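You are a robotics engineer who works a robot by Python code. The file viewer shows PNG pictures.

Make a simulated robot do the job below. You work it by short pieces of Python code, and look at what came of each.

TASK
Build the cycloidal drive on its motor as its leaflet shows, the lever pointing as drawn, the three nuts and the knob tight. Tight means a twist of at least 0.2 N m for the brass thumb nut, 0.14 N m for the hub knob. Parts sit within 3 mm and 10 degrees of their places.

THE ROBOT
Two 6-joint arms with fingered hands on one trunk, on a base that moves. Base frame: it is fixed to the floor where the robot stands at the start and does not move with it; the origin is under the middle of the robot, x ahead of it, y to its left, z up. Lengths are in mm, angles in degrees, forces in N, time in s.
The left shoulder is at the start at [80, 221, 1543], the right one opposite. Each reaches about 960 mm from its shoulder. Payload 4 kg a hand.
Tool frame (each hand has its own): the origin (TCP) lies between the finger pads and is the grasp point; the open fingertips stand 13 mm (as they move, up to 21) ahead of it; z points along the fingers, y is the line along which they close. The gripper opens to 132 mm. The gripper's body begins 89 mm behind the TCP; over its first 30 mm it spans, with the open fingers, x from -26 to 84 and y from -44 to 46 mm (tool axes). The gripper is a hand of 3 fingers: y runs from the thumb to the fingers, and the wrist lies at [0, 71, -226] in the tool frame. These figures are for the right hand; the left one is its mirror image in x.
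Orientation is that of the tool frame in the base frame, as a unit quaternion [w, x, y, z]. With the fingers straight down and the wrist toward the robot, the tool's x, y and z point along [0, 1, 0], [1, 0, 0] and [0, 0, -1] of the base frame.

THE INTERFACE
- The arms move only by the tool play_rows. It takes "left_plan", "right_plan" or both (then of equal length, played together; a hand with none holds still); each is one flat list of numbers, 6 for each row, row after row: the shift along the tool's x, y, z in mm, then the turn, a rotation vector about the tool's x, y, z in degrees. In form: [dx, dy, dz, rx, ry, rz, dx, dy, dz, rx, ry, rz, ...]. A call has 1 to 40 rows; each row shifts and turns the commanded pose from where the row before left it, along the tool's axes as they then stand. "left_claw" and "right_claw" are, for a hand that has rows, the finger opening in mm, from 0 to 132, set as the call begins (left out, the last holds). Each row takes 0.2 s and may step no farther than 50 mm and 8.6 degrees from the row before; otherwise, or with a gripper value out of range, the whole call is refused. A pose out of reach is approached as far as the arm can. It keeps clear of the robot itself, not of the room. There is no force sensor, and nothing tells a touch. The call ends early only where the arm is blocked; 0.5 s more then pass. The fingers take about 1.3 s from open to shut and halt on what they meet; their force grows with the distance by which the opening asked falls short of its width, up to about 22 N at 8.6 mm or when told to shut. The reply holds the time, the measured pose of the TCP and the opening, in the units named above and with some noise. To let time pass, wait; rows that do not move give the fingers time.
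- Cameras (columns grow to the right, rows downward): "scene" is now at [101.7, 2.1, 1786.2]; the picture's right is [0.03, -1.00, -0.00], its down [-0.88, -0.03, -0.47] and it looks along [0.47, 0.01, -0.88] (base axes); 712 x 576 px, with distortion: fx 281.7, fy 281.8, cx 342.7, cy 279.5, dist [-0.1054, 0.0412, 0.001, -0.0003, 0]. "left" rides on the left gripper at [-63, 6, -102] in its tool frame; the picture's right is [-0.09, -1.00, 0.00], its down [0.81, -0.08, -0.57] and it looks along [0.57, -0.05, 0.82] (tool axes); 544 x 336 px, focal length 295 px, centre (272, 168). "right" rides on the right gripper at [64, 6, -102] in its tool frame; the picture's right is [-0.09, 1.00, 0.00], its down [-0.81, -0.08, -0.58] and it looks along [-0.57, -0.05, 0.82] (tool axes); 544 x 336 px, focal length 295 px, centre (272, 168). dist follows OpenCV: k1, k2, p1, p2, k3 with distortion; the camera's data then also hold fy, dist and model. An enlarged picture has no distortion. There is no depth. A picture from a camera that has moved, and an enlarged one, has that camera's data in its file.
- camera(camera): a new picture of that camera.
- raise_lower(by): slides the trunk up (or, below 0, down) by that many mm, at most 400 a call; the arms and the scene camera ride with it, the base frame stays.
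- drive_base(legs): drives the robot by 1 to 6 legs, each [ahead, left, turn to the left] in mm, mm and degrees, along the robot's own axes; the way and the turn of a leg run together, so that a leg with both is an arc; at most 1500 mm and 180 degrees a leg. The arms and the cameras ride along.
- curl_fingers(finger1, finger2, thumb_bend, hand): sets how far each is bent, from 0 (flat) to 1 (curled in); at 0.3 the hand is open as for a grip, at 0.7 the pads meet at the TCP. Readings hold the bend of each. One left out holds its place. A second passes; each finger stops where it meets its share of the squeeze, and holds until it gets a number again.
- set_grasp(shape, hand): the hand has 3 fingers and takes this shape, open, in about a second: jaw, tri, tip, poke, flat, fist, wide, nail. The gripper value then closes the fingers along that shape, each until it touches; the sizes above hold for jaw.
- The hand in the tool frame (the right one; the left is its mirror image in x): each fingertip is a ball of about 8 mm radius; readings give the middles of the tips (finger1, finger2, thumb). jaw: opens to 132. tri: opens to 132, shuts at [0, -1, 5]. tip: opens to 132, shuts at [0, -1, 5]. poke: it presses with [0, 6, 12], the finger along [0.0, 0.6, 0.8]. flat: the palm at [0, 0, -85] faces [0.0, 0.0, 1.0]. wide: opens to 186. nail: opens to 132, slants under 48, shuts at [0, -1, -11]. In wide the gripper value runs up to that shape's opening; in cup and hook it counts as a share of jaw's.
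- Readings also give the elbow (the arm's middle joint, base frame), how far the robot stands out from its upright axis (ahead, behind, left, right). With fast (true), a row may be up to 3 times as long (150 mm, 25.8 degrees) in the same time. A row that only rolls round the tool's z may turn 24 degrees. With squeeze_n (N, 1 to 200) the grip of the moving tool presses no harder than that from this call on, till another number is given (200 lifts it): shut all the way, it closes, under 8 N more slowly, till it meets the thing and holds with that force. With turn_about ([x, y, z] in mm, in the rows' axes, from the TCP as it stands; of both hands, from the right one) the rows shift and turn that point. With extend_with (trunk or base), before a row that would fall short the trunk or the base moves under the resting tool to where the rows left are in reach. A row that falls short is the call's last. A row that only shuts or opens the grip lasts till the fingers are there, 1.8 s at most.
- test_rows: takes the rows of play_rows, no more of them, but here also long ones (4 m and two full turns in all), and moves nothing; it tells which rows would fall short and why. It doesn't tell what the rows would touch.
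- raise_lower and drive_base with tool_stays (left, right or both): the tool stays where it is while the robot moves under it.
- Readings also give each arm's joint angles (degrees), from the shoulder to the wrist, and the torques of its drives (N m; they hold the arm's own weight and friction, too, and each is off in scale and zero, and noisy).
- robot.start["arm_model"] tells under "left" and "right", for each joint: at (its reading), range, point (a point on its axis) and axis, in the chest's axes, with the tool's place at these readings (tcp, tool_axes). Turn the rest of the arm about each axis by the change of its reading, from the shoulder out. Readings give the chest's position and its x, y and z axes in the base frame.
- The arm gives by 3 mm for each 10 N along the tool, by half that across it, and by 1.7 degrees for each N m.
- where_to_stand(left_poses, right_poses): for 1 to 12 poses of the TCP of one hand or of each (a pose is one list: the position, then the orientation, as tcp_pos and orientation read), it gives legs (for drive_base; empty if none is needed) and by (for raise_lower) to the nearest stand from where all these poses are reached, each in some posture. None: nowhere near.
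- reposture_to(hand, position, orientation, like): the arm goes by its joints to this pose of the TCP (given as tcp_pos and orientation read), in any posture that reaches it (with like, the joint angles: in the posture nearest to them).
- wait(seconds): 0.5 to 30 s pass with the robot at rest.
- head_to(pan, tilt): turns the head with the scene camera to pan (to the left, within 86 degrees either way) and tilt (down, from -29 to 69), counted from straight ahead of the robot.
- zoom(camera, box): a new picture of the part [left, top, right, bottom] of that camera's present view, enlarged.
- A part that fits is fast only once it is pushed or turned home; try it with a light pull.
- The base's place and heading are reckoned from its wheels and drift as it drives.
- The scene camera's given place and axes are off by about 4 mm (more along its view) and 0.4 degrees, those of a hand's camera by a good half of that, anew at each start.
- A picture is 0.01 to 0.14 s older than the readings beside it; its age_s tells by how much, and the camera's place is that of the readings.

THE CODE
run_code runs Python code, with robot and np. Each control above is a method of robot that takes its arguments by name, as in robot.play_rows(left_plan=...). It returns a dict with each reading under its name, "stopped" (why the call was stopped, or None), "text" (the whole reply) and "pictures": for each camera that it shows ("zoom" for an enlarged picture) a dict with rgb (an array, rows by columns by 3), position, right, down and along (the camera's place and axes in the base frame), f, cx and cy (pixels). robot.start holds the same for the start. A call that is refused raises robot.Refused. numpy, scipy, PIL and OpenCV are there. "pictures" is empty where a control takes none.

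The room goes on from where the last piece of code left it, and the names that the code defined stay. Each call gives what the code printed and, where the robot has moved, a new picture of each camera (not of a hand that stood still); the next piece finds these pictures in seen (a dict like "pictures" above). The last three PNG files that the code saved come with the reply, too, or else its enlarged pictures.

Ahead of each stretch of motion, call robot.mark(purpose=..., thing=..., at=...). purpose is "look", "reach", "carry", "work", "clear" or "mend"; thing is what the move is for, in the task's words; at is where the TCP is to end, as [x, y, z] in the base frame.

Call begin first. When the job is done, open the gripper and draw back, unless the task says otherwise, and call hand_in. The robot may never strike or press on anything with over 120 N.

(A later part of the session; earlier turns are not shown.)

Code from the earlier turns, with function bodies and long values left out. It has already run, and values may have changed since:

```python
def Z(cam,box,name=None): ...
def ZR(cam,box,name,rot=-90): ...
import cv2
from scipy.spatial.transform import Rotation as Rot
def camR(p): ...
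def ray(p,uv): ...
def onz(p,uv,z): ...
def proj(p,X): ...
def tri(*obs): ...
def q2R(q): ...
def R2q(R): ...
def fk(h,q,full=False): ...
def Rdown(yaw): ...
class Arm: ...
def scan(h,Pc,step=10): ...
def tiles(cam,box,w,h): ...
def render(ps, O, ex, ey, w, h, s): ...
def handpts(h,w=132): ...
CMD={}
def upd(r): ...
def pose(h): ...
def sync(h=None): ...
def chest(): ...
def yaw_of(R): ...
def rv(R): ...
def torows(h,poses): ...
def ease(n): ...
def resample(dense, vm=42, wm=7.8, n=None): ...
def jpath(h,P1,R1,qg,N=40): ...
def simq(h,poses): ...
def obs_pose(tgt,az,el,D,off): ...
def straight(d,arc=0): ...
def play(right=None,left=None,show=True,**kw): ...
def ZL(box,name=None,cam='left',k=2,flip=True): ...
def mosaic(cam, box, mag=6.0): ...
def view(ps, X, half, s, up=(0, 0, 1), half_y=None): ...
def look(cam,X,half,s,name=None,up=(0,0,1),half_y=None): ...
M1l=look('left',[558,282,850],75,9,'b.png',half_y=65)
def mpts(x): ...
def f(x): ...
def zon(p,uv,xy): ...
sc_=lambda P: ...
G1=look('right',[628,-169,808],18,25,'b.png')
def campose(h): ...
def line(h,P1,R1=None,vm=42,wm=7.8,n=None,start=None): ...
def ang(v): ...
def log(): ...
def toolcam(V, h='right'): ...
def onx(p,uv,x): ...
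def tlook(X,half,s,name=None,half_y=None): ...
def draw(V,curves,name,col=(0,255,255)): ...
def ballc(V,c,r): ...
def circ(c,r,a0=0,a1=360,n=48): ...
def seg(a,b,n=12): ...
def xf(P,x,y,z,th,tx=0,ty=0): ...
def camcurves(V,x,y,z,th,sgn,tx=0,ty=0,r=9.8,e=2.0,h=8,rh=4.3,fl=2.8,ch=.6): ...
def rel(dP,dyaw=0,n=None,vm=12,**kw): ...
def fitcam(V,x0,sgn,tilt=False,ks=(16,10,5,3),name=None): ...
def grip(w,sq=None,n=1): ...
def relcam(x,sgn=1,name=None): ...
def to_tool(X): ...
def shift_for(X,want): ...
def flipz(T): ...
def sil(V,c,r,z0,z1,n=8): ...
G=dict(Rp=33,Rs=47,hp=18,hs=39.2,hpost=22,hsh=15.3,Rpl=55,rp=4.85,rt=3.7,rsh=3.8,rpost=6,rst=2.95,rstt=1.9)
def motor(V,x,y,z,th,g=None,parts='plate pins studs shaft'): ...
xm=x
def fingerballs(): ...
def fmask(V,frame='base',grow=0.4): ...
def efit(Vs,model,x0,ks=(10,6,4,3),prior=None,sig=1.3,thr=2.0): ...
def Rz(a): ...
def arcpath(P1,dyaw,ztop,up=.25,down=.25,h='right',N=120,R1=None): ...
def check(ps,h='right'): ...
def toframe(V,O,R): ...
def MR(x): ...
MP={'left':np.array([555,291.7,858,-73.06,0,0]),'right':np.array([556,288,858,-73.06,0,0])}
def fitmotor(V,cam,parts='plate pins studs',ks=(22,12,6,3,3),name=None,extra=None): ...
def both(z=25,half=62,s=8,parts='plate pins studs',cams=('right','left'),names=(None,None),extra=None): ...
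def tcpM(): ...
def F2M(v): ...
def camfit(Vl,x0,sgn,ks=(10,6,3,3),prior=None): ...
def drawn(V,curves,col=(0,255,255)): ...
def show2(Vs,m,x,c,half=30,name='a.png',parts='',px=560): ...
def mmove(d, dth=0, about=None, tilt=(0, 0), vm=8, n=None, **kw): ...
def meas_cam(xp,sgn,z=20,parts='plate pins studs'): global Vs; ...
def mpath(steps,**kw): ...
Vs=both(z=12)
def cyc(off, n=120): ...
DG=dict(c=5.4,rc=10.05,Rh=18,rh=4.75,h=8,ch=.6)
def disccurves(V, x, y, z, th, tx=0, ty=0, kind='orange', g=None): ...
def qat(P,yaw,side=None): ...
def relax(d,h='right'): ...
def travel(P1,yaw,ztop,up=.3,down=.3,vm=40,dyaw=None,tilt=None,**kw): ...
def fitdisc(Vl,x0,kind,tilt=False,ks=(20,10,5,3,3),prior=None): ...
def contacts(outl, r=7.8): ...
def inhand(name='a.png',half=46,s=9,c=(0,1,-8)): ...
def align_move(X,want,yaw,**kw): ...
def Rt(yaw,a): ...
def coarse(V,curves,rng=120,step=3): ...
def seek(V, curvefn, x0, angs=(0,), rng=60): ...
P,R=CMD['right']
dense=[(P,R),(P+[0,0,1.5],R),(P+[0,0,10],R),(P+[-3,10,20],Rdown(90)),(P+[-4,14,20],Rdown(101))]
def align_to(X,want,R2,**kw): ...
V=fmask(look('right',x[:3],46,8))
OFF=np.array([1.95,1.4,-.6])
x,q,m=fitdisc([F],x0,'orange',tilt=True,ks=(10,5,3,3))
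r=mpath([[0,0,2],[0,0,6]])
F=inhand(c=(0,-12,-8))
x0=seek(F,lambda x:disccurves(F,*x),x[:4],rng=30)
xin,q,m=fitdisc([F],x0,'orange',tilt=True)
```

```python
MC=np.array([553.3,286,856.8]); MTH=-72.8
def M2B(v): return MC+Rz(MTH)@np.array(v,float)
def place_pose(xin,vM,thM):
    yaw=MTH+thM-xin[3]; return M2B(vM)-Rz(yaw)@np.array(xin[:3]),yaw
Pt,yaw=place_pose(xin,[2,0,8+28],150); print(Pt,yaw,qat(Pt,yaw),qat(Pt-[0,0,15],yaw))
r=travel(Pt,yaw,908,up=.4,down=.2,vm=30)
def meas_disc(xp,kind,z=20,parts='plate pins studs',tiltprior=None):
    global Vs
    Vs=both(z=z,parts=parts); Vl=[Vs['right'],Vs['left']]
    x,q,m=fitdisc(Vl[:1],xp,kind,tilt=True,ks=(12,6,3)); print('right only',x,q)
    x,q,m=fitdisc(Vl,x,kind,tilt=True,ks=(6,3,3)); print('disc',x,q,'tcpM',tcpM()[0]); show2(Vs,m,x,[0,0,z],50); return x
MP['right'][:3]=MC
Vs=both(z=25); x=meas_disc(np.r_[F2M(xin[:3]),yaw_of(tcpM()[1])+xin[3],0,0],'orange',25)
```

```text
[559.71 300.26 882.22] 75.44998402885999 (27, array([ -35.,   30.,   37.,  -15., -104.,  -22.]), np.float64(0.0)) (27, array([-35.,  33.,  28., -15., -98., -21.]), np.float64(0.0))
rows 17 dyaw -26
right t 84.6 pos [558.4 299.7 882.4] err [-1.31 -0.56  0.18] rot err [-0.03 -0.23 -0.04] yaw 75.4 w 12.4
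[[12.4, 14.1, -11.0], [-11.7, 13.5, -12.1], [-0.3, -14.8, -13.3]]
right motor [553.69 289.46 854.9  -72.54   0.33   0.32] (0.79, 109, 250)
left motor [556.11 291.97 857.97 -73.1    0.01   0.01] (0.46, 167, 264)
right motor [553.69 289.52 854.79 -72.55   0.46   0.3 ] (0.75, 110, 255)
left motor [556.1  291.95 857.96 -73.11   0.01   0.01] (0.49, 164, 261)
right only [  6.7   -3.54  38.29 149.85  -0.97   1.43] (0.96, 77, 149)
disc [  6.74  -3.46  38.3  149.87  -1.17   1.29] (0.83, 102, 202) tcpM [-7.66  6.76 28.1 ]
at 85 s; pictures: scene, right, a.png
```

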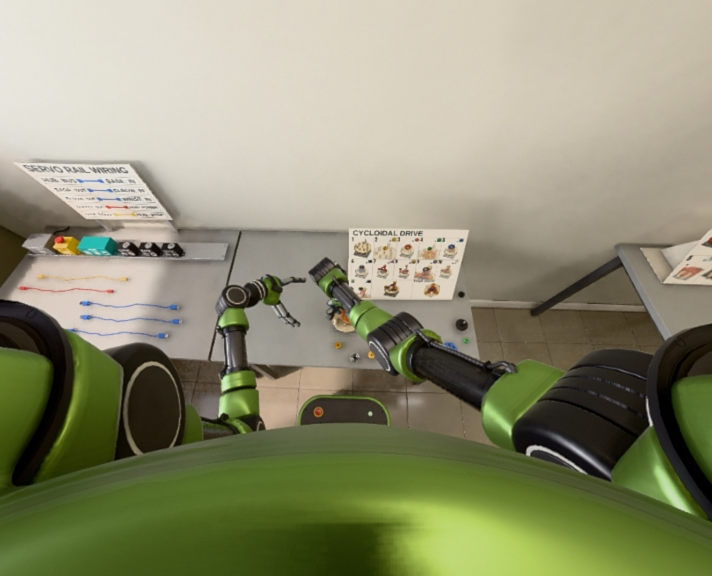

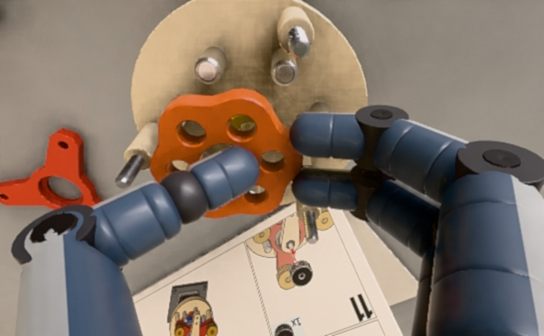

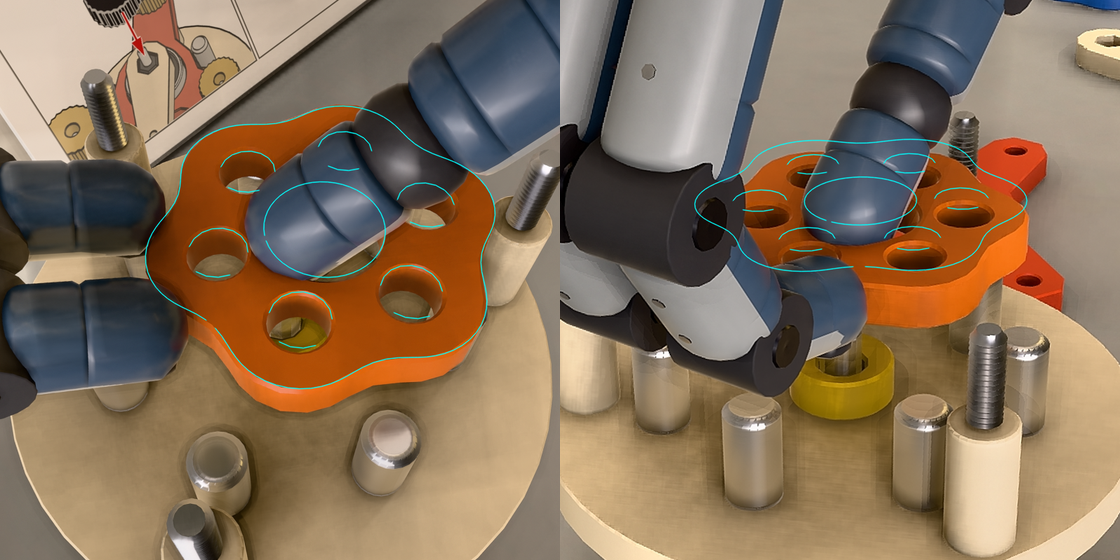

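```python
def hull_mask(V,pts,grow=4):
    uv=proj(V,pts); m=np.zeros(V['rgb'].shape[:2],np.uint8); cv2.fillConvexPoly(m,cv2.convexHull(np.round(uv).astype(np.int32)),1)
    return cv2.dilate(m,np.ones((2*grow+1,2*grow+1),np.uint8))>0
def F2B(X): P,R=campose('right'); X=np.atleast_2d(X); return (X[:,[1,0,2]]*[1,1,-1])@R.T+P
V=fmask(look('right',MC+[0,0,22],66,8)); fm=V['mask'].copy()
o=cyc(DG['c']); HP=xf(np.vstack([o@Rz(30).T,o@Rz(30).T-[0,0,8]]),*xin); V['mask']=fm|hull_mask(V,F2B(HP))
MP['right']=np.r_[MC,MTH,0,0]
x,q=fitmotor(V,'right',name='a.png'); print(x,q)
```

```text
[553.84 289.36 858.13 -72.71   0.37   0.25] (0.54, 143, 196)
at 85 s; pictures: a.png
```

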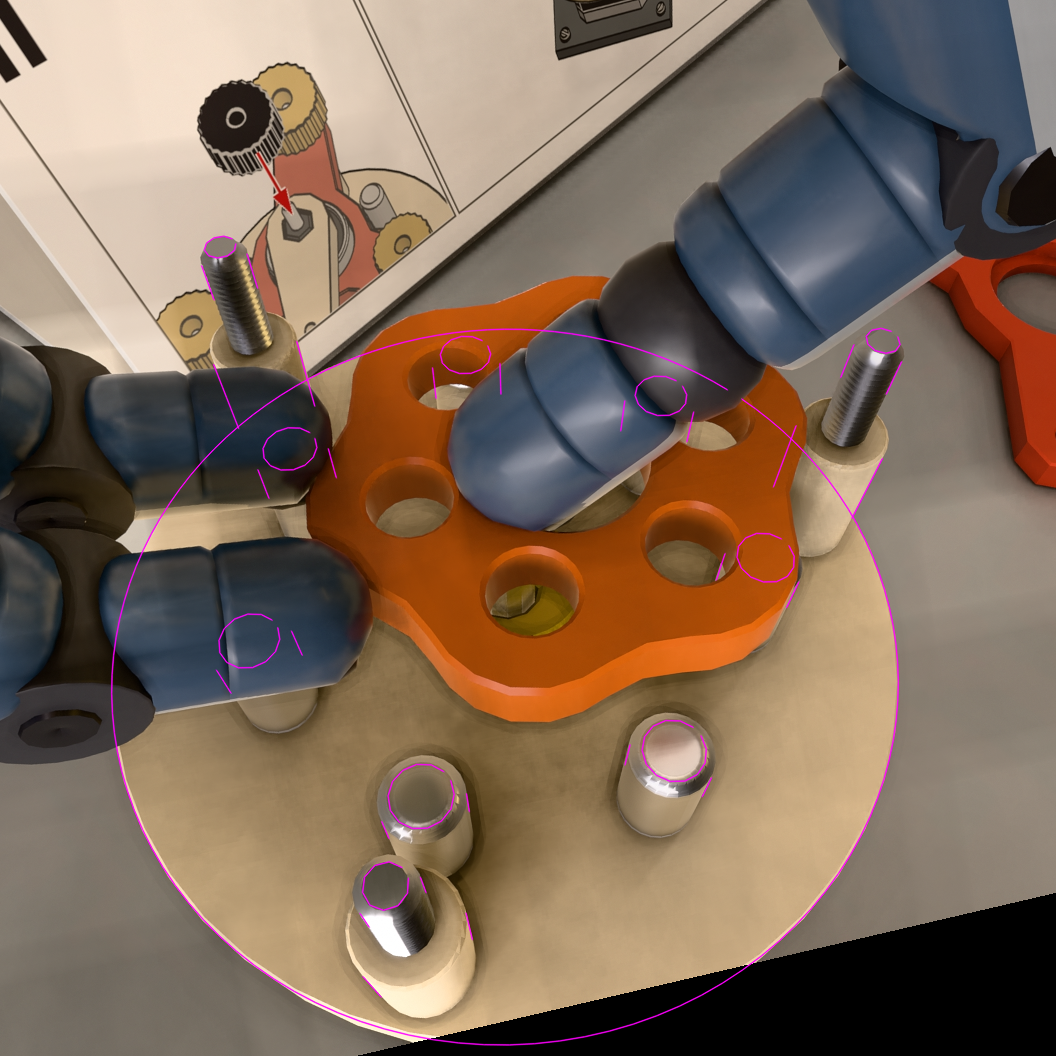

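```python
def motor(V,x,y,z,th,g=None,parts='plate pins studs'):
    g=g or G; C=[]; c0=np.array([x,y,z]); U=lambda a,r:np.array([x+r*np.cos(np.radians(th+a)),y+r*np.sin(np.radians(th+a)),z])
    if 'plate' in parts: C.append(circ(c0+[0,0,g.get('zpl',0)],g['Rpl'],0,357,90))
    if 'pins' in parts:
        for k in range(7):
            c=U(k*360/7,g['Rp']); C.append(circ(c+[0,0,g['hp']],g['rt'],0,340,18)); C+=sil(V,c,g['rp'],z+9,z+g['hp']-2,5)
    if 'studs' in parts:
        for a in(90,210,330):
            c=U(a,g['Rs']); C.append(circ(c+[0,0,g['hs']],g['rstt'],0,330,14)); C+=sil(V,c,g['rpost'],z+6,z+22.5-2,7)+sil(V,c,g['rst'],z+31,z+g['hs']-2,5)
    if 'shaft' in parts: C.append(circ(c0+[0,0,g['hsh']],g['rsh']-1.1,th+60,th+300,10))
    return C
ks_=['Rs','hp','hs','Rpl','zpl']; G['zpl']=-.3
VV=[V,M1l]
def m(y,i):
    x=y[6*i:6*i+6]; R=MR(x); W={'position':R.T@(VV[i]['position']-x[:3])}
    return [c@R.T+x[:3] for c in motor(W,0,0,0,0,dict(G,**dict(zip(ks_,y[12:]))))]
y0=np.r_[x,xm[:4],0,0,[G[k] for k in ks_]]; y0[15]=54.9
y,q=efit(VV,m,y0,ks=(6,4,3,3),prior=[9]*12+[1,.01,1,1,1],thr=1.5); print(y[:6],y[6:12],dict(zip(ks_,y[12:].round(2))),q)
G.update(dict(zip(ks_,y[12:])))
def disccurves(V,x,y,z,th,tx=0,ty=0,kind='orange',g=None):
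    g=g or DG; ch=g['ch']; o=cyc(g['c']); v=V['position']-np.array([x,y,z]); steep=v[2]>np.hypot(v[0],v[1]); a=ang(v)-th
    if kind=='orange': o=o@Rz(30).T
    oa=(np.degrees(np.arctan2(o[:,1],o[:,0]))-a0ref(a)+180)%360-180; idx=np.argsort(oa); lo=o[idx][42:78]
    C=[o-[0,0,ch],lo-[0,0,8-ch]]
    for c,r,n in [([0,0],g['rc'],20)]+[([g['Rh']*np.cos(k*np.pi/3),g['Rh']*np.sin(k*np.pi/3)],g['rh'],8) for k in range(6)]:
        C.append(circ([*c,-ch],r,a+100,a+260,n)); C.append(circ([*c,-ch],r,a-70,a+70,n) if steep else circ([*c,0],r+ch,a-50,a+50,n))
    return [xf(k,x,y,z,th,tx,ty) for k in C]
def a0ref(a): return np.round(a/15)*15+.7
MCT=np.array([555.1,287.7,857.3])
def both(z=25,half=64,s=8,parts='plate pins studs',held=None,block=None,cams=('right','left')):
    out={}; P,R=campose('right'); MP['right']=np.r_[MCT+R@OFF,MTH,0,0]
    for cam in cams:
        V=look(cam,MP[cam][:3]+[0,0,z],half,s,half_y=None if cam=='right' else half*.85); fmask(V,grow=.5 if cam=='right' else 2.5); fm=V['mask'].copy()
        if held is not None:
            for H in held:
                X=F2B(H) if cam=='right' else ((F2B(H)-MP['right'][:3])@MR(MP['right']))@MR(MP['left']).T+MP['left'][:3]
                V['mask']=V['mask']|hull_mask(V,X,8)
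        for H in (block or []): V['mask']=V['mask']|hull_mask(V,H@MR(MP[cam]).T+MP[cam][:3],3)
        x,q=fitmotor(V,cam,parts); MP[cam]=x; print(cam,'motor',x,q); V['mask']=fm; out[cam]=toframe(V,x[:3],MR(x))
    return out
def fitmotor(V,cam,parts='plate pins studs',name=None):
    x0=MP[cam].copy()
    def m(x,i):
        R=MR(x); W={'position':R.T@(V['position']-x[:3])}
        return [c@R.T+x[:3] for c in motor(W,0,0,0,0,parts=parts)]
    s,du,dv=coarse(V,m(x0,0),30,2)
    D=(x0[:3]+[0,0,12]-V['position'])@V['along']; x0[:3]+=(du*V['right']+dv*V['down'])*D/V['f']; x0[4:]=0
    x,q=efit([V],m,x0,ks=(10,7,5,3,3),prior=[5,5,5,2,.1,.1],thr=1.5)
    if name: drawn(V,m(x,0),(255,0,255)).save(name)
    return x,q
def discpts(xin,kind): o=cyc(DG['c'],36)@Rz(30 if kind=='orange' else 0).T; return [xf(np.vstack([o,o-[0,0,8]]),*xin)]
def F2Mx(xin):
    P,R=tcpM(); RF=R@np.array([[0,1,0],[1,0,0],[0,0,-1.]]); t=list(xin[4:6]) or[0,0]
    Rm=RF@Rot.from_rotvec([t[0],t[1],0],degrees=True).as_matrix()@Rz(xin[3]); n=Rm[:,2]
    return np.r_[P+RF@np.array(xin[:3]),ang(Rm[:,0]),-np.degrees(np.arcsin(n[1])),np.degrees(np.arcsin(n[0]))]
def meas_disc(kind,z=20,parts='plate pins studs',block=None):
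    global Vs
    Vs=both(z=z,parts=parts,held=discpts(xin,kind),block=block); Vl=[Vs['right'],Vs['left']]; xp=F2Mx(xin); print('pred',xp)
    x,q,m=fitdisc(Vl[:1],xp,kind,tilt=True,ks=(8,5,3,3)); print('right only',x,q)
    x,q,m=fitdisc(Vl,x,kind,tilt=True,ks=(6,3,3)); print('disc',x,q,'tcpM',tcpM()[0]); show2(Vs,m,x,[0,0,z],50); return x
x=meas_disc('orange',28)
```

```text
[553.91 289.33 858.19 -72.75   0.35   0.18] [554.88 291.77 858.12 -73.1    0.09   0.18] {'Rs': np.float64(46.98), 'hp': np.float64(18.0), 'hs': np.float64(39.29), 'Rpl': np.float64(54.63), 'zpl': np.float64(-0.04)} (0.5, 508, 602)
right motor [553.91 289.33 858.19 -72.74   0.33   0.18] (0.48, 163, 197)
left motor [556.05 292.09 858.07 -73.1    0.09   0.07] (0.48, 153, 221)
pred [  5.79  -3.8   35.36 149.85  -0.31  -0.6 ]
right only [  6.17  -3.83  34.73 149.75  -0.35  -0.17] (0.53, 168, 196)
disc [  5.97  -3.95  35.19 149.73  -0.9   -0.03] (0.55, 223, 274) tcpM [-7.82  6.62 24.71]
at 85 s; pictures: a.png
```

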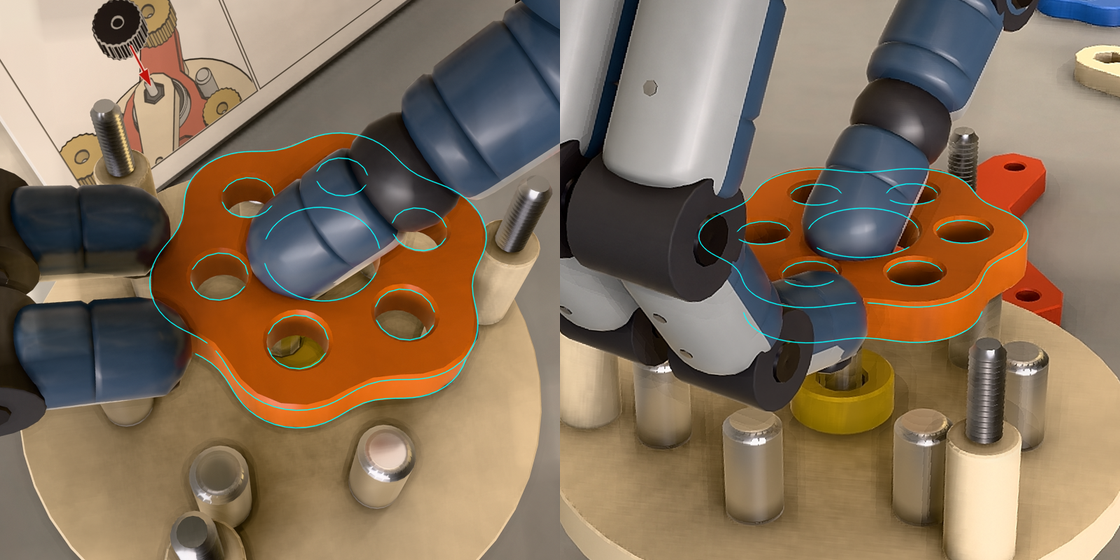

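```python
r=mmove([2-x[0],-x[1],28-x[2]],150-x[3],about=x[:3],n=3)
x=meas_disc('orange',22)
```

```text
right t 85.5 pos [560.9 305.6 874.8] err [-1.33  0.35 -0.23] rot err [-0.03 -0.23 -0.31] yaw 75.4 w 12.4
right motor [554.39 289.32 856.81 -72.86   0.44   0.33] (0.5, 171, 231)
left motor [556.04 292.04 858.05 -73.13   0.08   0.05] (0.46, 133, 162)
pred [  1.75   0.57  28.55 149.89  -0.32  -0.66]
right only [  2.11   0.52  27.97 149.81  -0.42  -0.12] (0.61, 184, 196)
disc [  1.91   0.4   28.39 149.87  -0.82   0.16] (0.53, 247, 280) tcpM [-11.86  10.99  17.89]
at 85 s; pictures: scene, right, a.png
```

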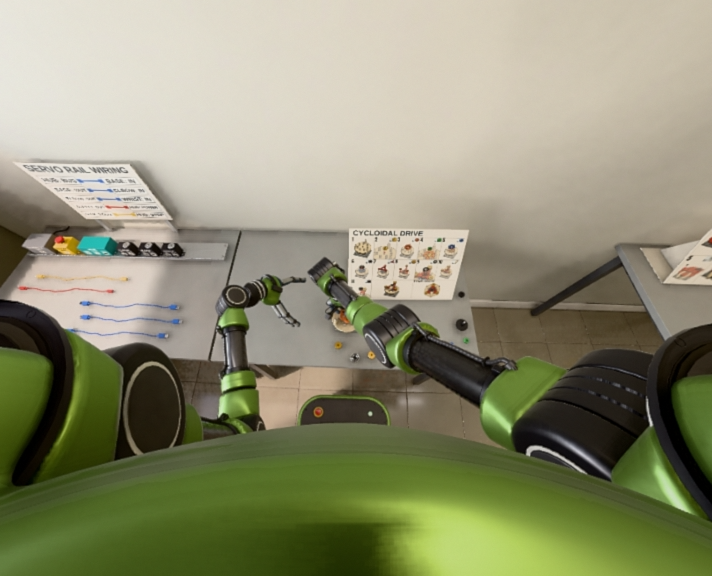

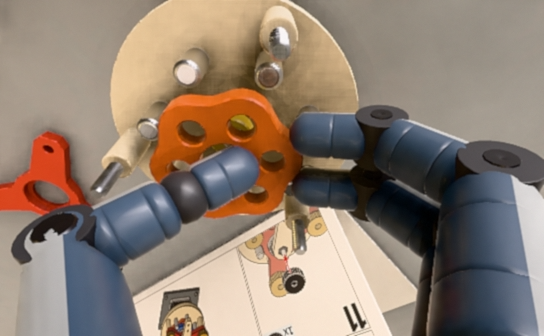

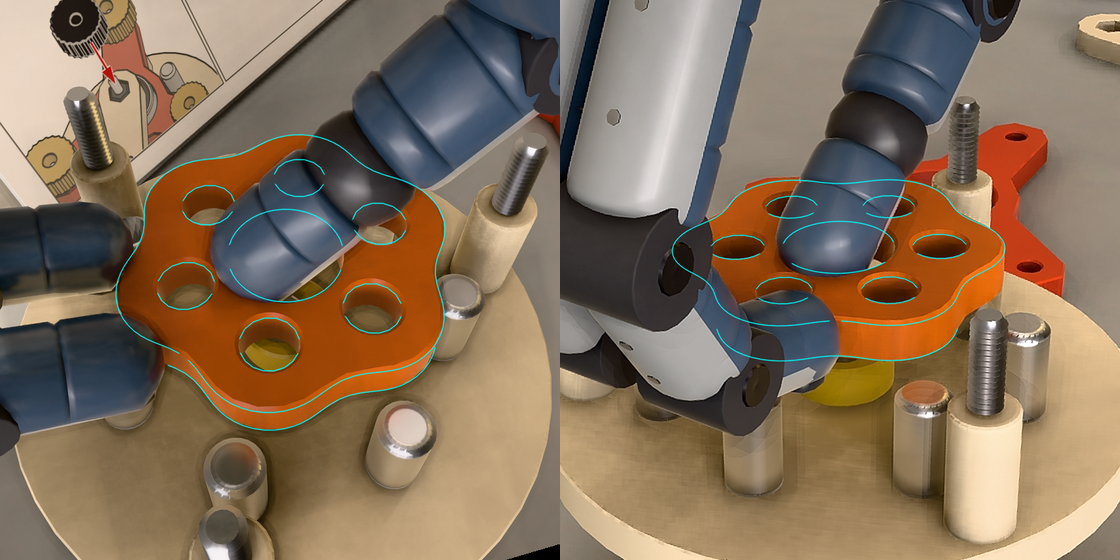

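```python
r=mpath([[0.05,-.3,-1.5],[0,0,-2.2],[0,0,-2.1]]); print(r['right_fingertips'])
x=meas_disc('orange',18)
```

```text
right t 86.4 pos [560.5 306.3 870.4] err [-1.46  1.19  1.17] rot err [-0.03 -0.23 -0.31] yaw 75.4 w 12.8
[[12.5, 12.5, -11.7], [-11.7, 13.5, -12.1], [-0.3, -14.8, -13.3]]
right motor [554.16 288.97 856.64 -72.86   0.36   0.2 ] (0.54, 173, 248)
left motor [555.97 292.51 858.21 -73.13   0.18   0.08] (0.47, 113, 142)
pred [  1.45   1.17  23.52 149.89  -0.31  -0.57]
right only [  1.75   0.92  23.62 149.91  -0.33  -0.61] (1.5, 81, 194)
disc [  1.75   0.92  23.62 149.91  -0.33  -0.61] (1.5, 107, 274) tcpM [-12.18  11.59  12.88]
at 86 s; pictures: scene, right, a.png
```

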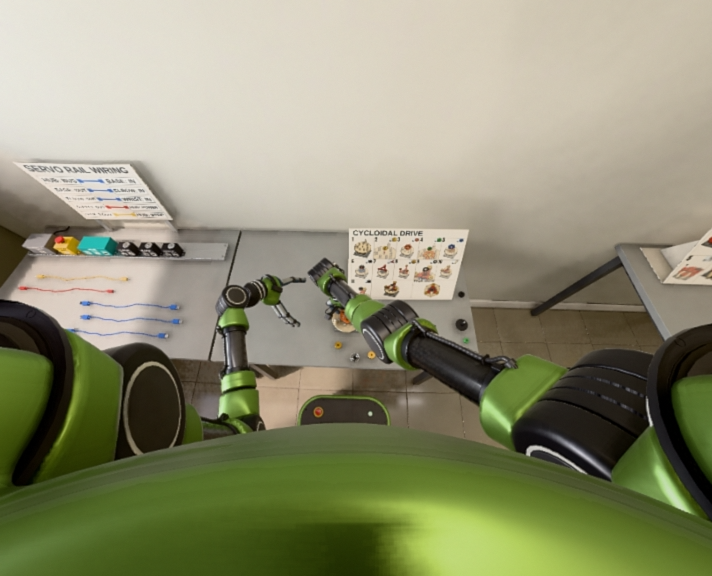

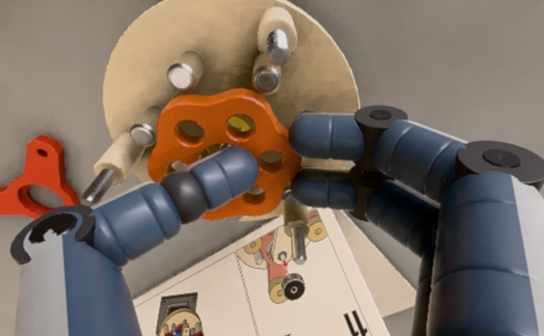

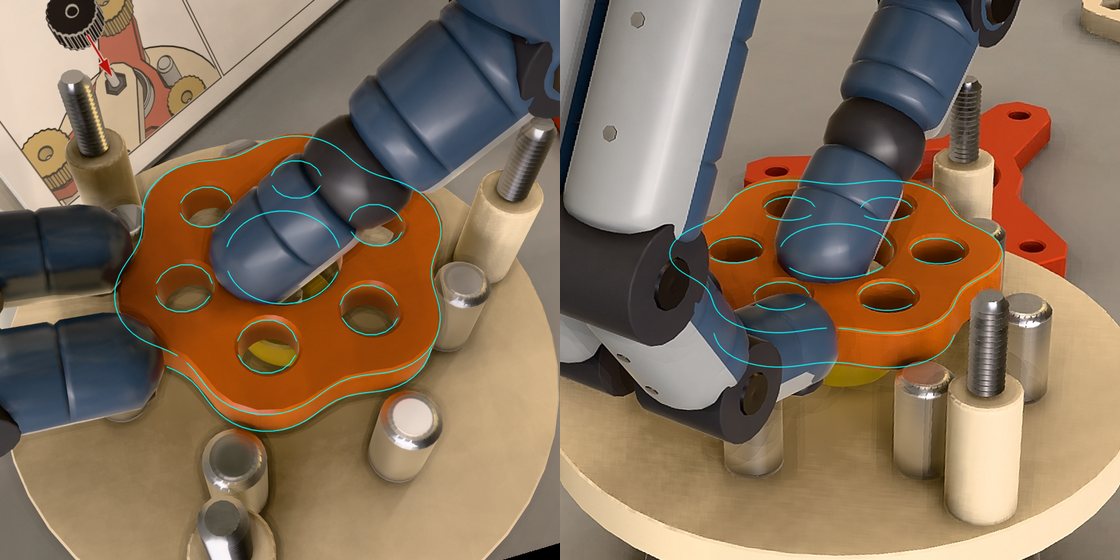

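```python
def disccurves(V,x,y,z,th,tx=0,ty=0,kind='orange',g=None):
    g=g or DG; ch=g['ch']; o=cyc(g['c']); v=V['position']-np.array([x,y,z]); steep=V.get('steep',v[2]>np.hypot(v[0],v[1])); a=V.get('a0',ang(v)-th)
    if kind=='orange': o=o@Rz(30).T
    oa=(np.degrees(np.arctan2(o[:,1],o[:,0]))-a+180)%360-180; lo=o[np.argsort(oa)][42:78]
    C=[o-[0,0,ch],lo-[0,0,8-ch]]
    for c,r,n in [([0,0],g['rc'],20)]+[([g['Rh']*np.cos(k*np.pi/3),g['Rh']*np.sin(k*np.pi/3)],g['rh'],8) for k in range(6)]:
        C.append(circ([*c,-ch],r,a+100,a+260,n)); C.append(circ([*c,-ch],r,a-70,a+70,n) if steep else circ([*c,0],r+ch,a-50,a+50,n))
    return [xf(k,x,y,z,th,tx,ty) for k in C]
def freeze(Vl,x0):
    out=[]
    for V in Vl: v=V['position']-np.array(x0[:3]); out.append(dict(V,a0=ang(v)-x0[3],steep=v[2]>np.hypot(v[0],v[1])))
    return out
def fitdisc(Vl,x0,kind,tilt=False,ks=(20,10,5,3,3),prior=None):
    Vl=freeze(Vl,x0); m=lambda x,i:disccurves(Vl[i],*x,kind=kind)
    x,q=efit(Vl,m,list(x0[:4])+(list(x0[4:6]) or[0,0] if tilt else []),ks=ks,prior=prior); return x,q,m
print(fitdisc(list(Vs.values()),x,'orange',True,(6,3,3))[:2])
robot.mark(purpose='clear',thing='orange disc',at=[560,306,885])
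r=mpath([[0.2,-.6,-.3],[0,0,0],[0,0,0],[0,0,0],[0,0,2],[0,0,6],[0,0,7]],right_claw=18,squeeze_n=200); print(r['right_fingertips'])
def seated(kind,c,th,z=12,block=None):
    global Vs
    o=cyc(DG['c'],36); Vs=both(z=z,block=[np.vstack([o+[c[0],c[1],c[2]],o+[c[0],c[1],0]])])
    Vl=list(Vs.values()); x,q,m=fitdisc(Vl,[*c,th,0,0],kind,True,(10,6,3,3)); print(x,q); show2(Vs,m,x,[0,0,z],50); return x
x=seated('orange',[2,0,8],150)
```

```text
(array([  1.99,   0.69,  23.57, 149.7 ,   0.1 ,  -1.72]), (0.57, 239, 270))
right t 89.0 pos [559.8 304.8 883.8] err [-1.65  0.05 -0.13] rot err [-0.03 -0.23  0.28] yaw 76.0 w 17.8
[[11.8, 17.6, -10.2], [-12.0, 16.8, -10.7], [-0.7, -18.0, -11.8]]
right motor [554.84 289.03 857.54 -72.86   0.28   0.19] (0.51, 171, 264)
left motor [556.04 292.18 858.03 -73.1    0.12   0.06] (0.47, 160, 195)
[  1.75  -0.15   7.8  149.02  -0.22  -0.13] (0.6, 321, 448)
at 89 s; pictures: scene, right, a.png
```

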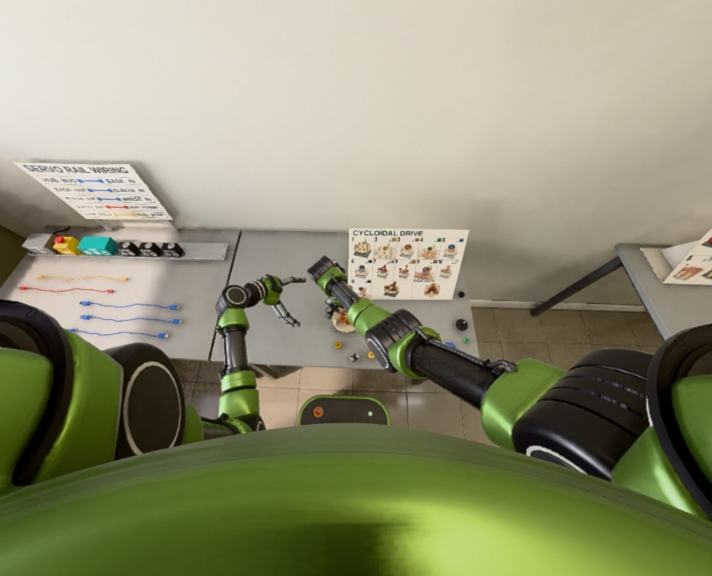

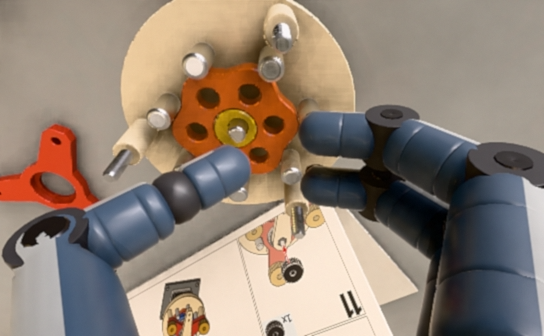

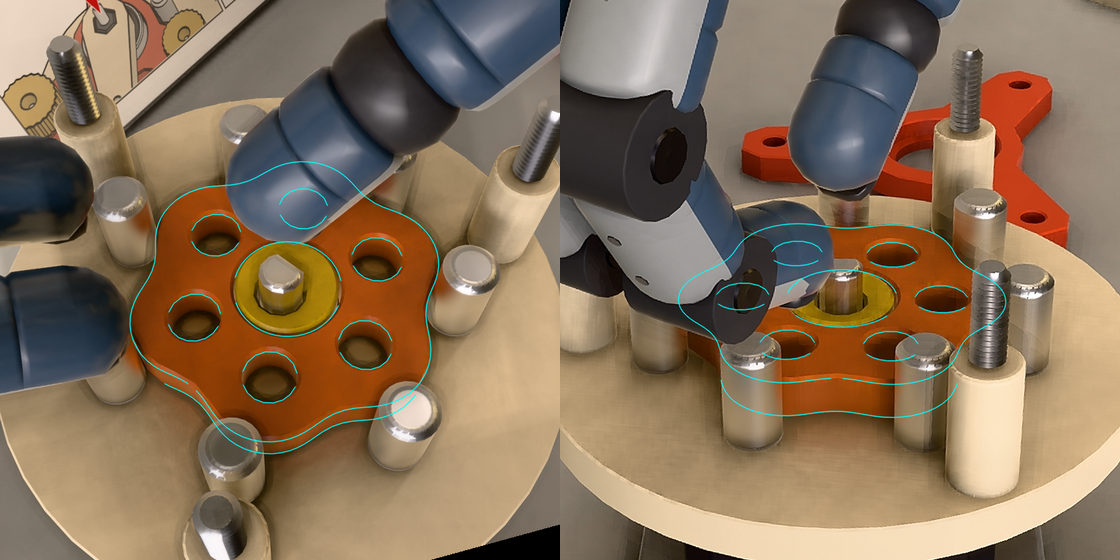

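```python
c=onz(G1,(340,465),808.3); a_,b_=onz(G1,(335,560),808),onz(G1,(448,458),808); fa=ang(b_-a_)-90
x,q=fitcam(G1,[c[0],c[1],808.3,fa],-1,ks=(10,5,3)); print(x,q); GR=x.copy()
def camcen(x,sgn): return np.array(x[:3])+sgn*2*np.array([np.cos(np.radians(x[3])),np.sin(np.radians(x[3])),0])
yaw=GR[3]+249; ctrue=camcen(GR,-1)-Rdown(95)@OFF; Pt=ctrue-Rdown(yaw)@np.array([0,1.6,0]); print(yaw,Pt,qat([Pt[0],Pt[1],797],yaw))
robot.mark(purpose='reach',thing='green cam',at=[float(Pt[0]),float(Pt[1]),798])
r=travel([Pt[0],Pt[1],820],yaw,910,up=.22,down=.35,right_claw=29)
def seecam(x,sgn):
    V=fmask(look('right',camcen(x,sgn)-[0,0,2],22,14)); x0=seek(V,lambda y:camcurves(V,*y,sgn,r=9.72,rh=4.26,fl=2.86),x,rng=70)
    x,q=fitcam(V,x0,sgn,ks=(10,5,3,3)); print(x,q,to_tool(camcen(x,sgn)-[0,0,8])); return x
x=seecam(GR,-1)
```

```text
[ 626.56 -164.73  808.39 -122.37] (0.52, 103, 118)
126.62778988154722 [ 630.65 -165.55  807.79] (146, array([  29.,    2.,   61.,  -43.,  -39., -111.]), np.float64(0.0))
rows 17 dyaw 51
right t 92.8 pos [ 628.5 -166.5  822.3] err [-2.15 -0.95  2.3 ] rot err [-0.11 -0.04 -0.01] yaw 126.6 w 28.8
[[12.6, 22.9, -9.3], [-11.7, 23.5, -11.0], [0.3, -24.6, -12.1]]
[ 627.62 -167.4   808.46 -122.28] (0.24, 115, 118) [ 0.68  2.43 22.03]
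at 93 s; pictures: scene, right, 1342_zoom.png, 1343_zoom.png, 1344_zoom.png
```

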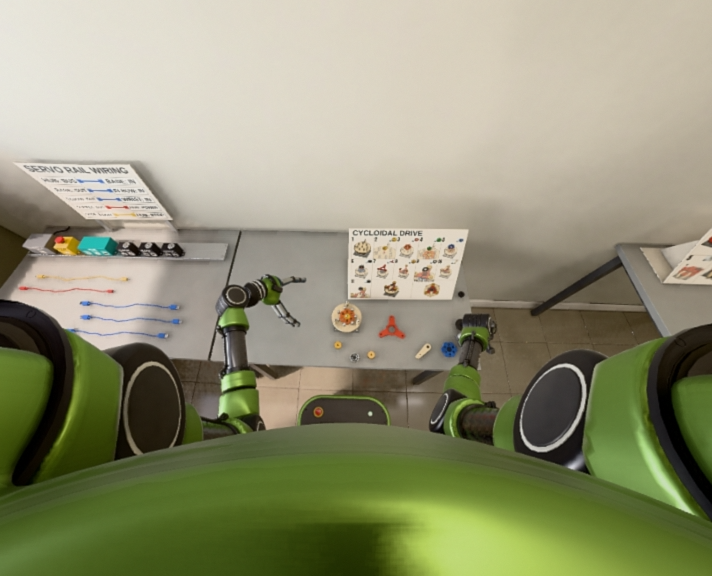

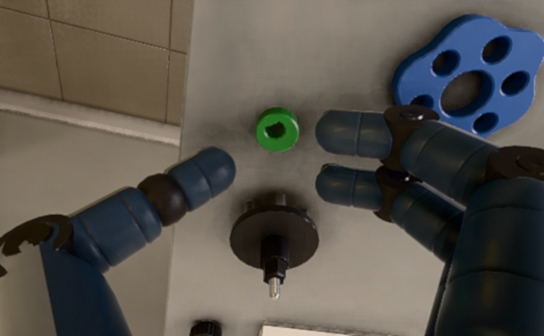

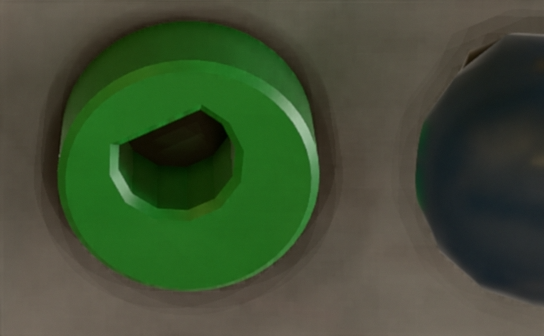

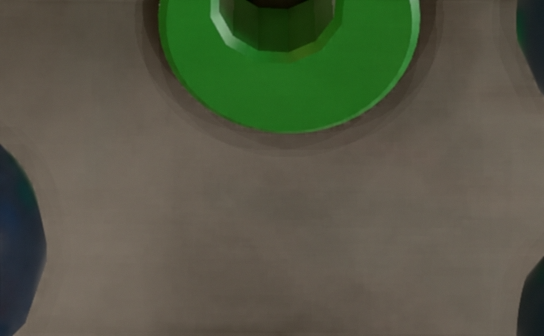

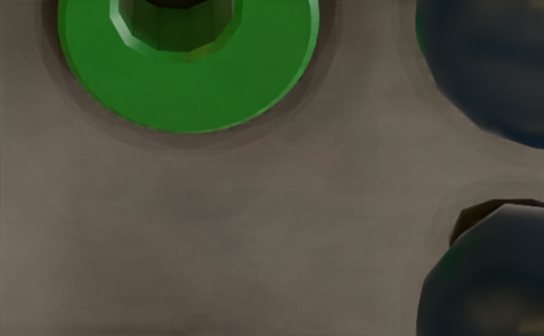

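```python
HB1=fmask(look('right',[676,-133,820],40,10))
r=rel(shift_for(camcen(x,-1)-[0,0,8],[1.9,2.9,-3.0]),vm=8)
x=seecam(x,-1)
r=grip(0,5); r=upd(robot.wait(seconds=0.5)); print(r['right_fingertips'],r['right_width'])
robot.mark(purpose='carry',thing='green cam',at=[558,288,866])
r=mpath([[0,0,2],[0,0,7]]); print(r['right_fingertips'])
F=inhand(half=26,s=14,c=(0,2,-8)); x0=seek(F,lambda y:camcurves(F,*y,-1,r=9.72,rh=4.26,fl=2.86),[2.1,3.8,10.7,111],rng=30); xin,q=fitcam(F,x0,-1,tilt=True,ks=(8,5,3,3),name='a.png'); print(xin,q)
```

```text
right t 94.2 pos [ 631.7 -166.6  797.6] err [-0.22 -1.38  2.63] rot err [-0.18 -0.18 -0.16] yaw 126.5 w 29.1
[ 626.94 -167.61  807.11 -122.5 ] (0.24, 110, 118) [ 2.58  3.   -2.18]
right t 95.7 pos [ 631.9 -166.   796.8] err [-0.02 -0.78  1.83] rot err [-0.18 -0.18 -0.16] yaw 126.5 w 11.7
[[12.7, 15.6, -11.1], [-11.4, 11.2, -11.4], [0.0, -13.9, -12.9]] [0.71, 0.73, 0.53]
[[11.6, 14.9, -10.1], [-11.4, 11.2, -11.4], [0.0, -13.9, -12.9]] 11.5
right t 97.0 pos [ 630.6 -165.8  805.1] err [-1.32 -0.58  1.13] rot err [-0.11 -0.04 -0.16] yaw 126.5 w 10.7
[[11.6, 14.9, -10.1], [-11.6, 11.8, -10.2], [0.0, -13.9, -12.9]]
[  2.54   5.12   9.82 112.93  -1.18   1.12] (0.46, 69, 76)
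at 97 s; pictures: scene, right, a.png
```

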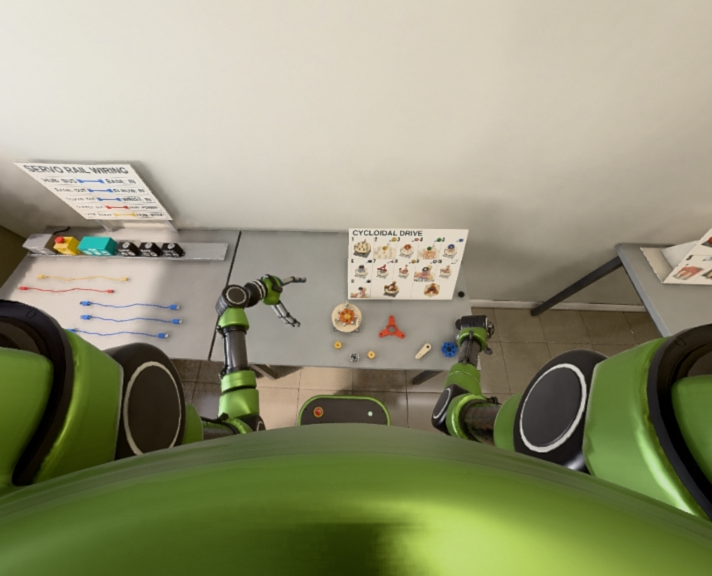

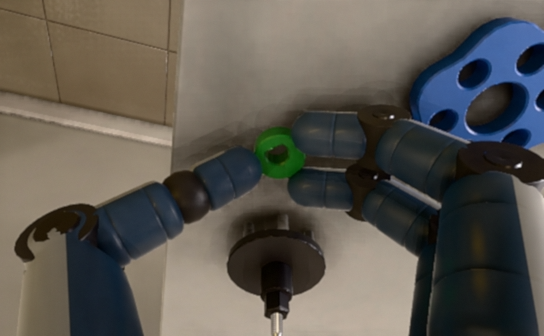

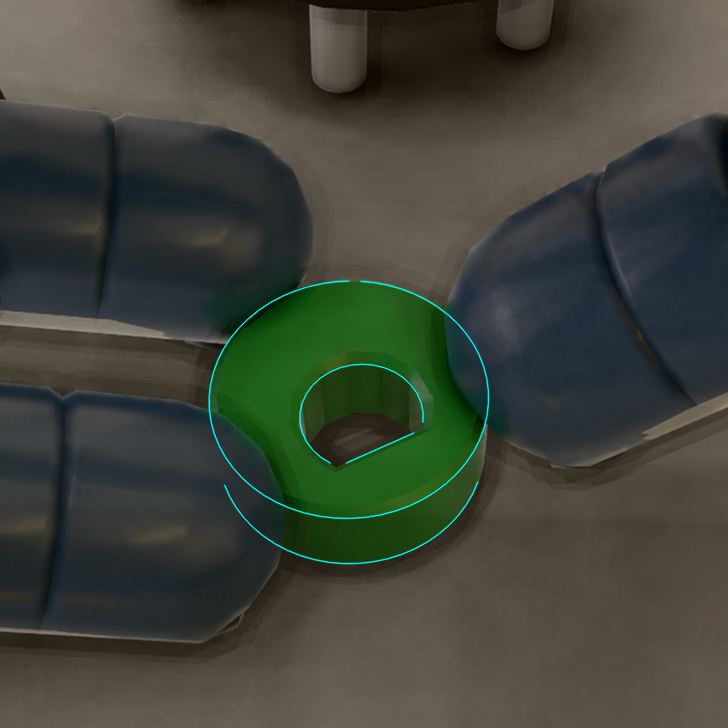

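```python
def place_pose(xin,vM,thM):
    yaw=MTH+thM-xin[3]; return MCT+Rdown(yaw)@OFF+Rz(MTH)@np.array(vM,float)-Rz(yaw)@np.array(xin[:3]),yaw%360
BIAS=np.zeros(3)
Pt,yaw=place_pose(xin,[0,0,15.7+8+6],0); print(Pt,yaw)
r=travel(Pt,yaw,908,up=.3,down=.2,vm=36)
def campts(xin,sgn): o=circ([2*sgn,0,0],9.8,n=16); return [xf(np.vstack([o,o-[0,0,8]]),*xin)]
o_=cyc(DG['c'],36)@Rz(0).T+[2,0,0]; BLK=[np.vstack([o_+[0,0,8],o_])]
def meas_cam(sgn,z=20):
    global Vs
    Vs=both(z=z,held=campts(xin,sgn)); xp=F2Mx(xin); print('pred',xp)
    x,q,m=camfit([Vs['right'],Vs['left']],xp,sgn); b=xf(np.array([[0,0,-8.]]),*x)[0]
    print('cam',x,q,'bottom',b,'tcpM',tcpM()[0]); show2(Vs,m,x,[0,0,z],36,px=450); return x,b
x,b=meas_cam(-1,22)
```

```text
[556.55 290.74 877.78] 174.26984136248245
rows 19 dyaw 48
right t 101.3 pos [555.4 292.  876.7] err [-1.15  1.26 -1.08] rot err [-0.08  0.09  0.05] yaw 174.3 w 9.8
[[12.1, 14.2, -10.0], [-12.2, 11.2, -11.5], [0.2, -14.2, -11.6]]
right motor [554.02 286.48 857.64 -72.85  -0.24   0.1 ] (0.48, 152, 211)
left motor [554.46 291.63 858.51 -73.24   0.03   0.11] (0.5, 236, 289)
pred [ 0.29 -1.35 30.34  0.07  1.66  0.71]
cam [ 0.9  -0.53 30.12 -0.51 -0.55  3.03] (0.43, 85, 86) bottom [ 0.48 -0.61 22.13] tcpM [-3.45  3.01 20.54]
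at 101 s; pictures: scene, right, a.png
```

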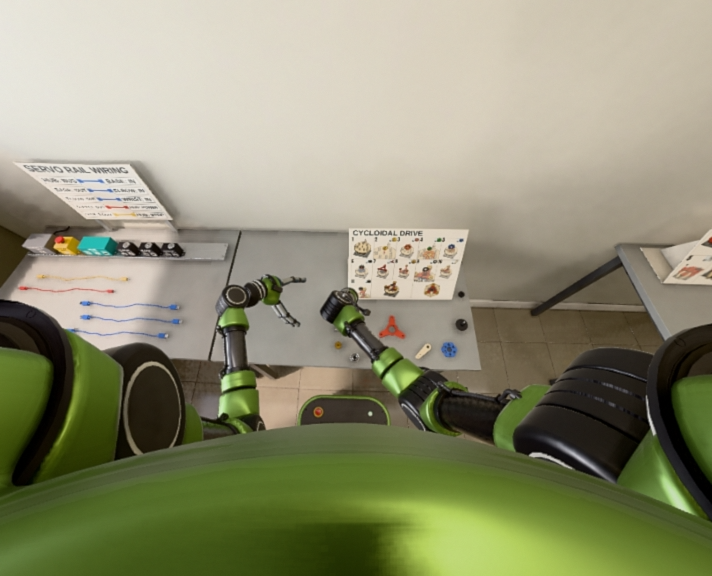

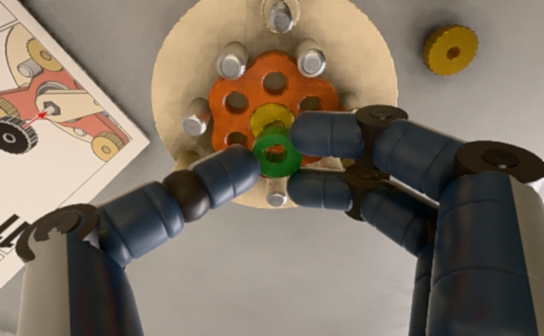

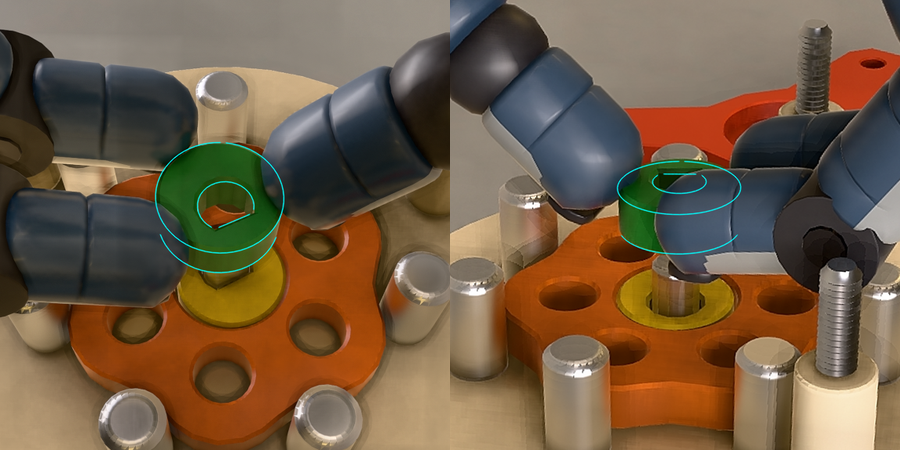

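```python
r=mmove([-b[0],-b[1],16.6-b[2]],0.5,about=b,tilt=(0,-2),n=2)
F=inhand(half=26,s=14,c=(0,2,-8)); xin,q=fitcam(F,xin,-1,tilt=True,ks=(12,8,5,3,3)); print(xin,q)
x,b=meas_cam(-1,18)
```

```text
right t 102.0 pos [556.8 292.2 871.2] err [-0.17  0.86 -0.91] rot err [-0.15 -0.04 -0.04] yaw 174.7 w 9.8
[  1.51   5.11   9.16 112.4   -2.55  -1.85] (0.27, 72, 78)
right motor [553.77 285.9  857.58 -72.74  -0.35   0.07] (0.51, 139, 208)
left motor [554.54 291.67 858.52 -73.28  -0.04   0.11] (0.5, 215, 264)
pred [-0.46  1.33 24.12 -0.26 -0.69  1.22]
cam [-0.15  1.13 24.78 -0.89 -1.21  0.88] (0.28, 85, 88) bottom [-0.28  0.96 16.78] tcpM [-4.3   4.69 14.83]
at 102 s; pictures: scene, right, a.png
```

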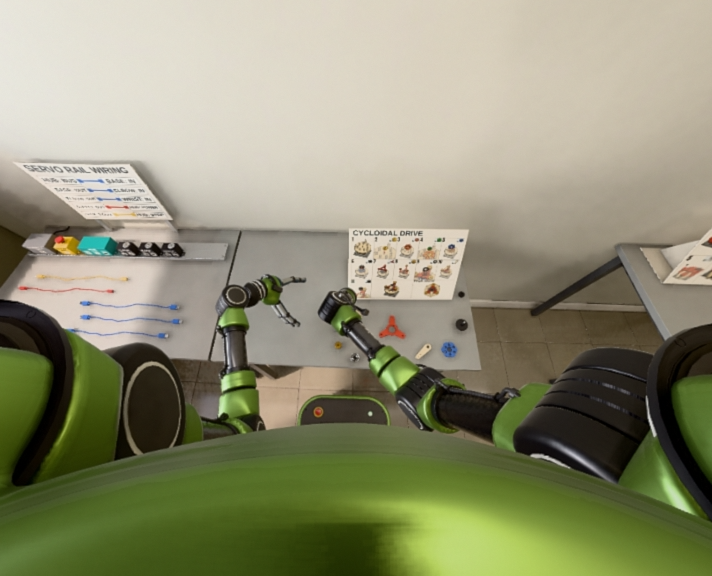

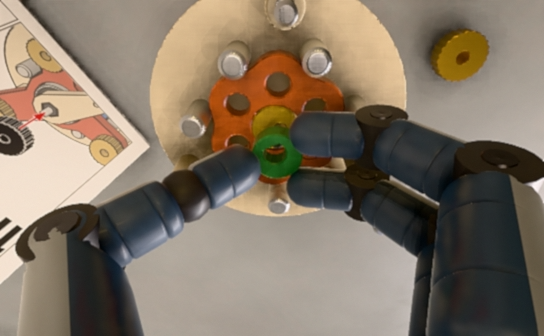

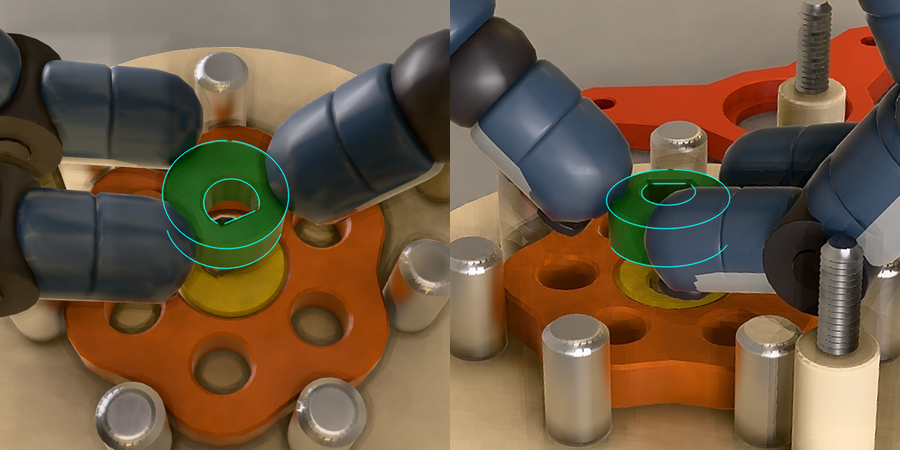

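```python
r=mpath([[.2,-.8,-.3],[0,0,-1.5],[0,0,-2],[0,0,-2]]); print(r['right_fingertips'])
x,b=meas_cam(-1,16)
```

```text
right t 103.2 pos [555.6 290.5 867.4] err [-0.66 -0.41  1.09] rot err [-0.15 -0.04  0.12] yaw 174.9 w 10.0
[[12.1, 14.2, -10.0], [-12.2, 11.2, -11.5], [0.5, -13.6, -12.4]]
right motor [554.13 286.34 857.68 -72.85  -0.3    0.08] (0.51, 146, 210)
left motor [554.48 291.5  858.51 -73.27  -0.04   0.11] (0.5, 213, 259)
pred [ 0.38  0.39 20.02  0.02 -0.61  1.14]
cam [ 0.38 -0.26 20.57 -0.01  0.78 -0.67] (0.27, 85, 86) bottom [ 0.47 -0.15 12.57] tcpM [-3.47  3.75 10.73]
at 103 s; pictures: scene, right, a.png
```

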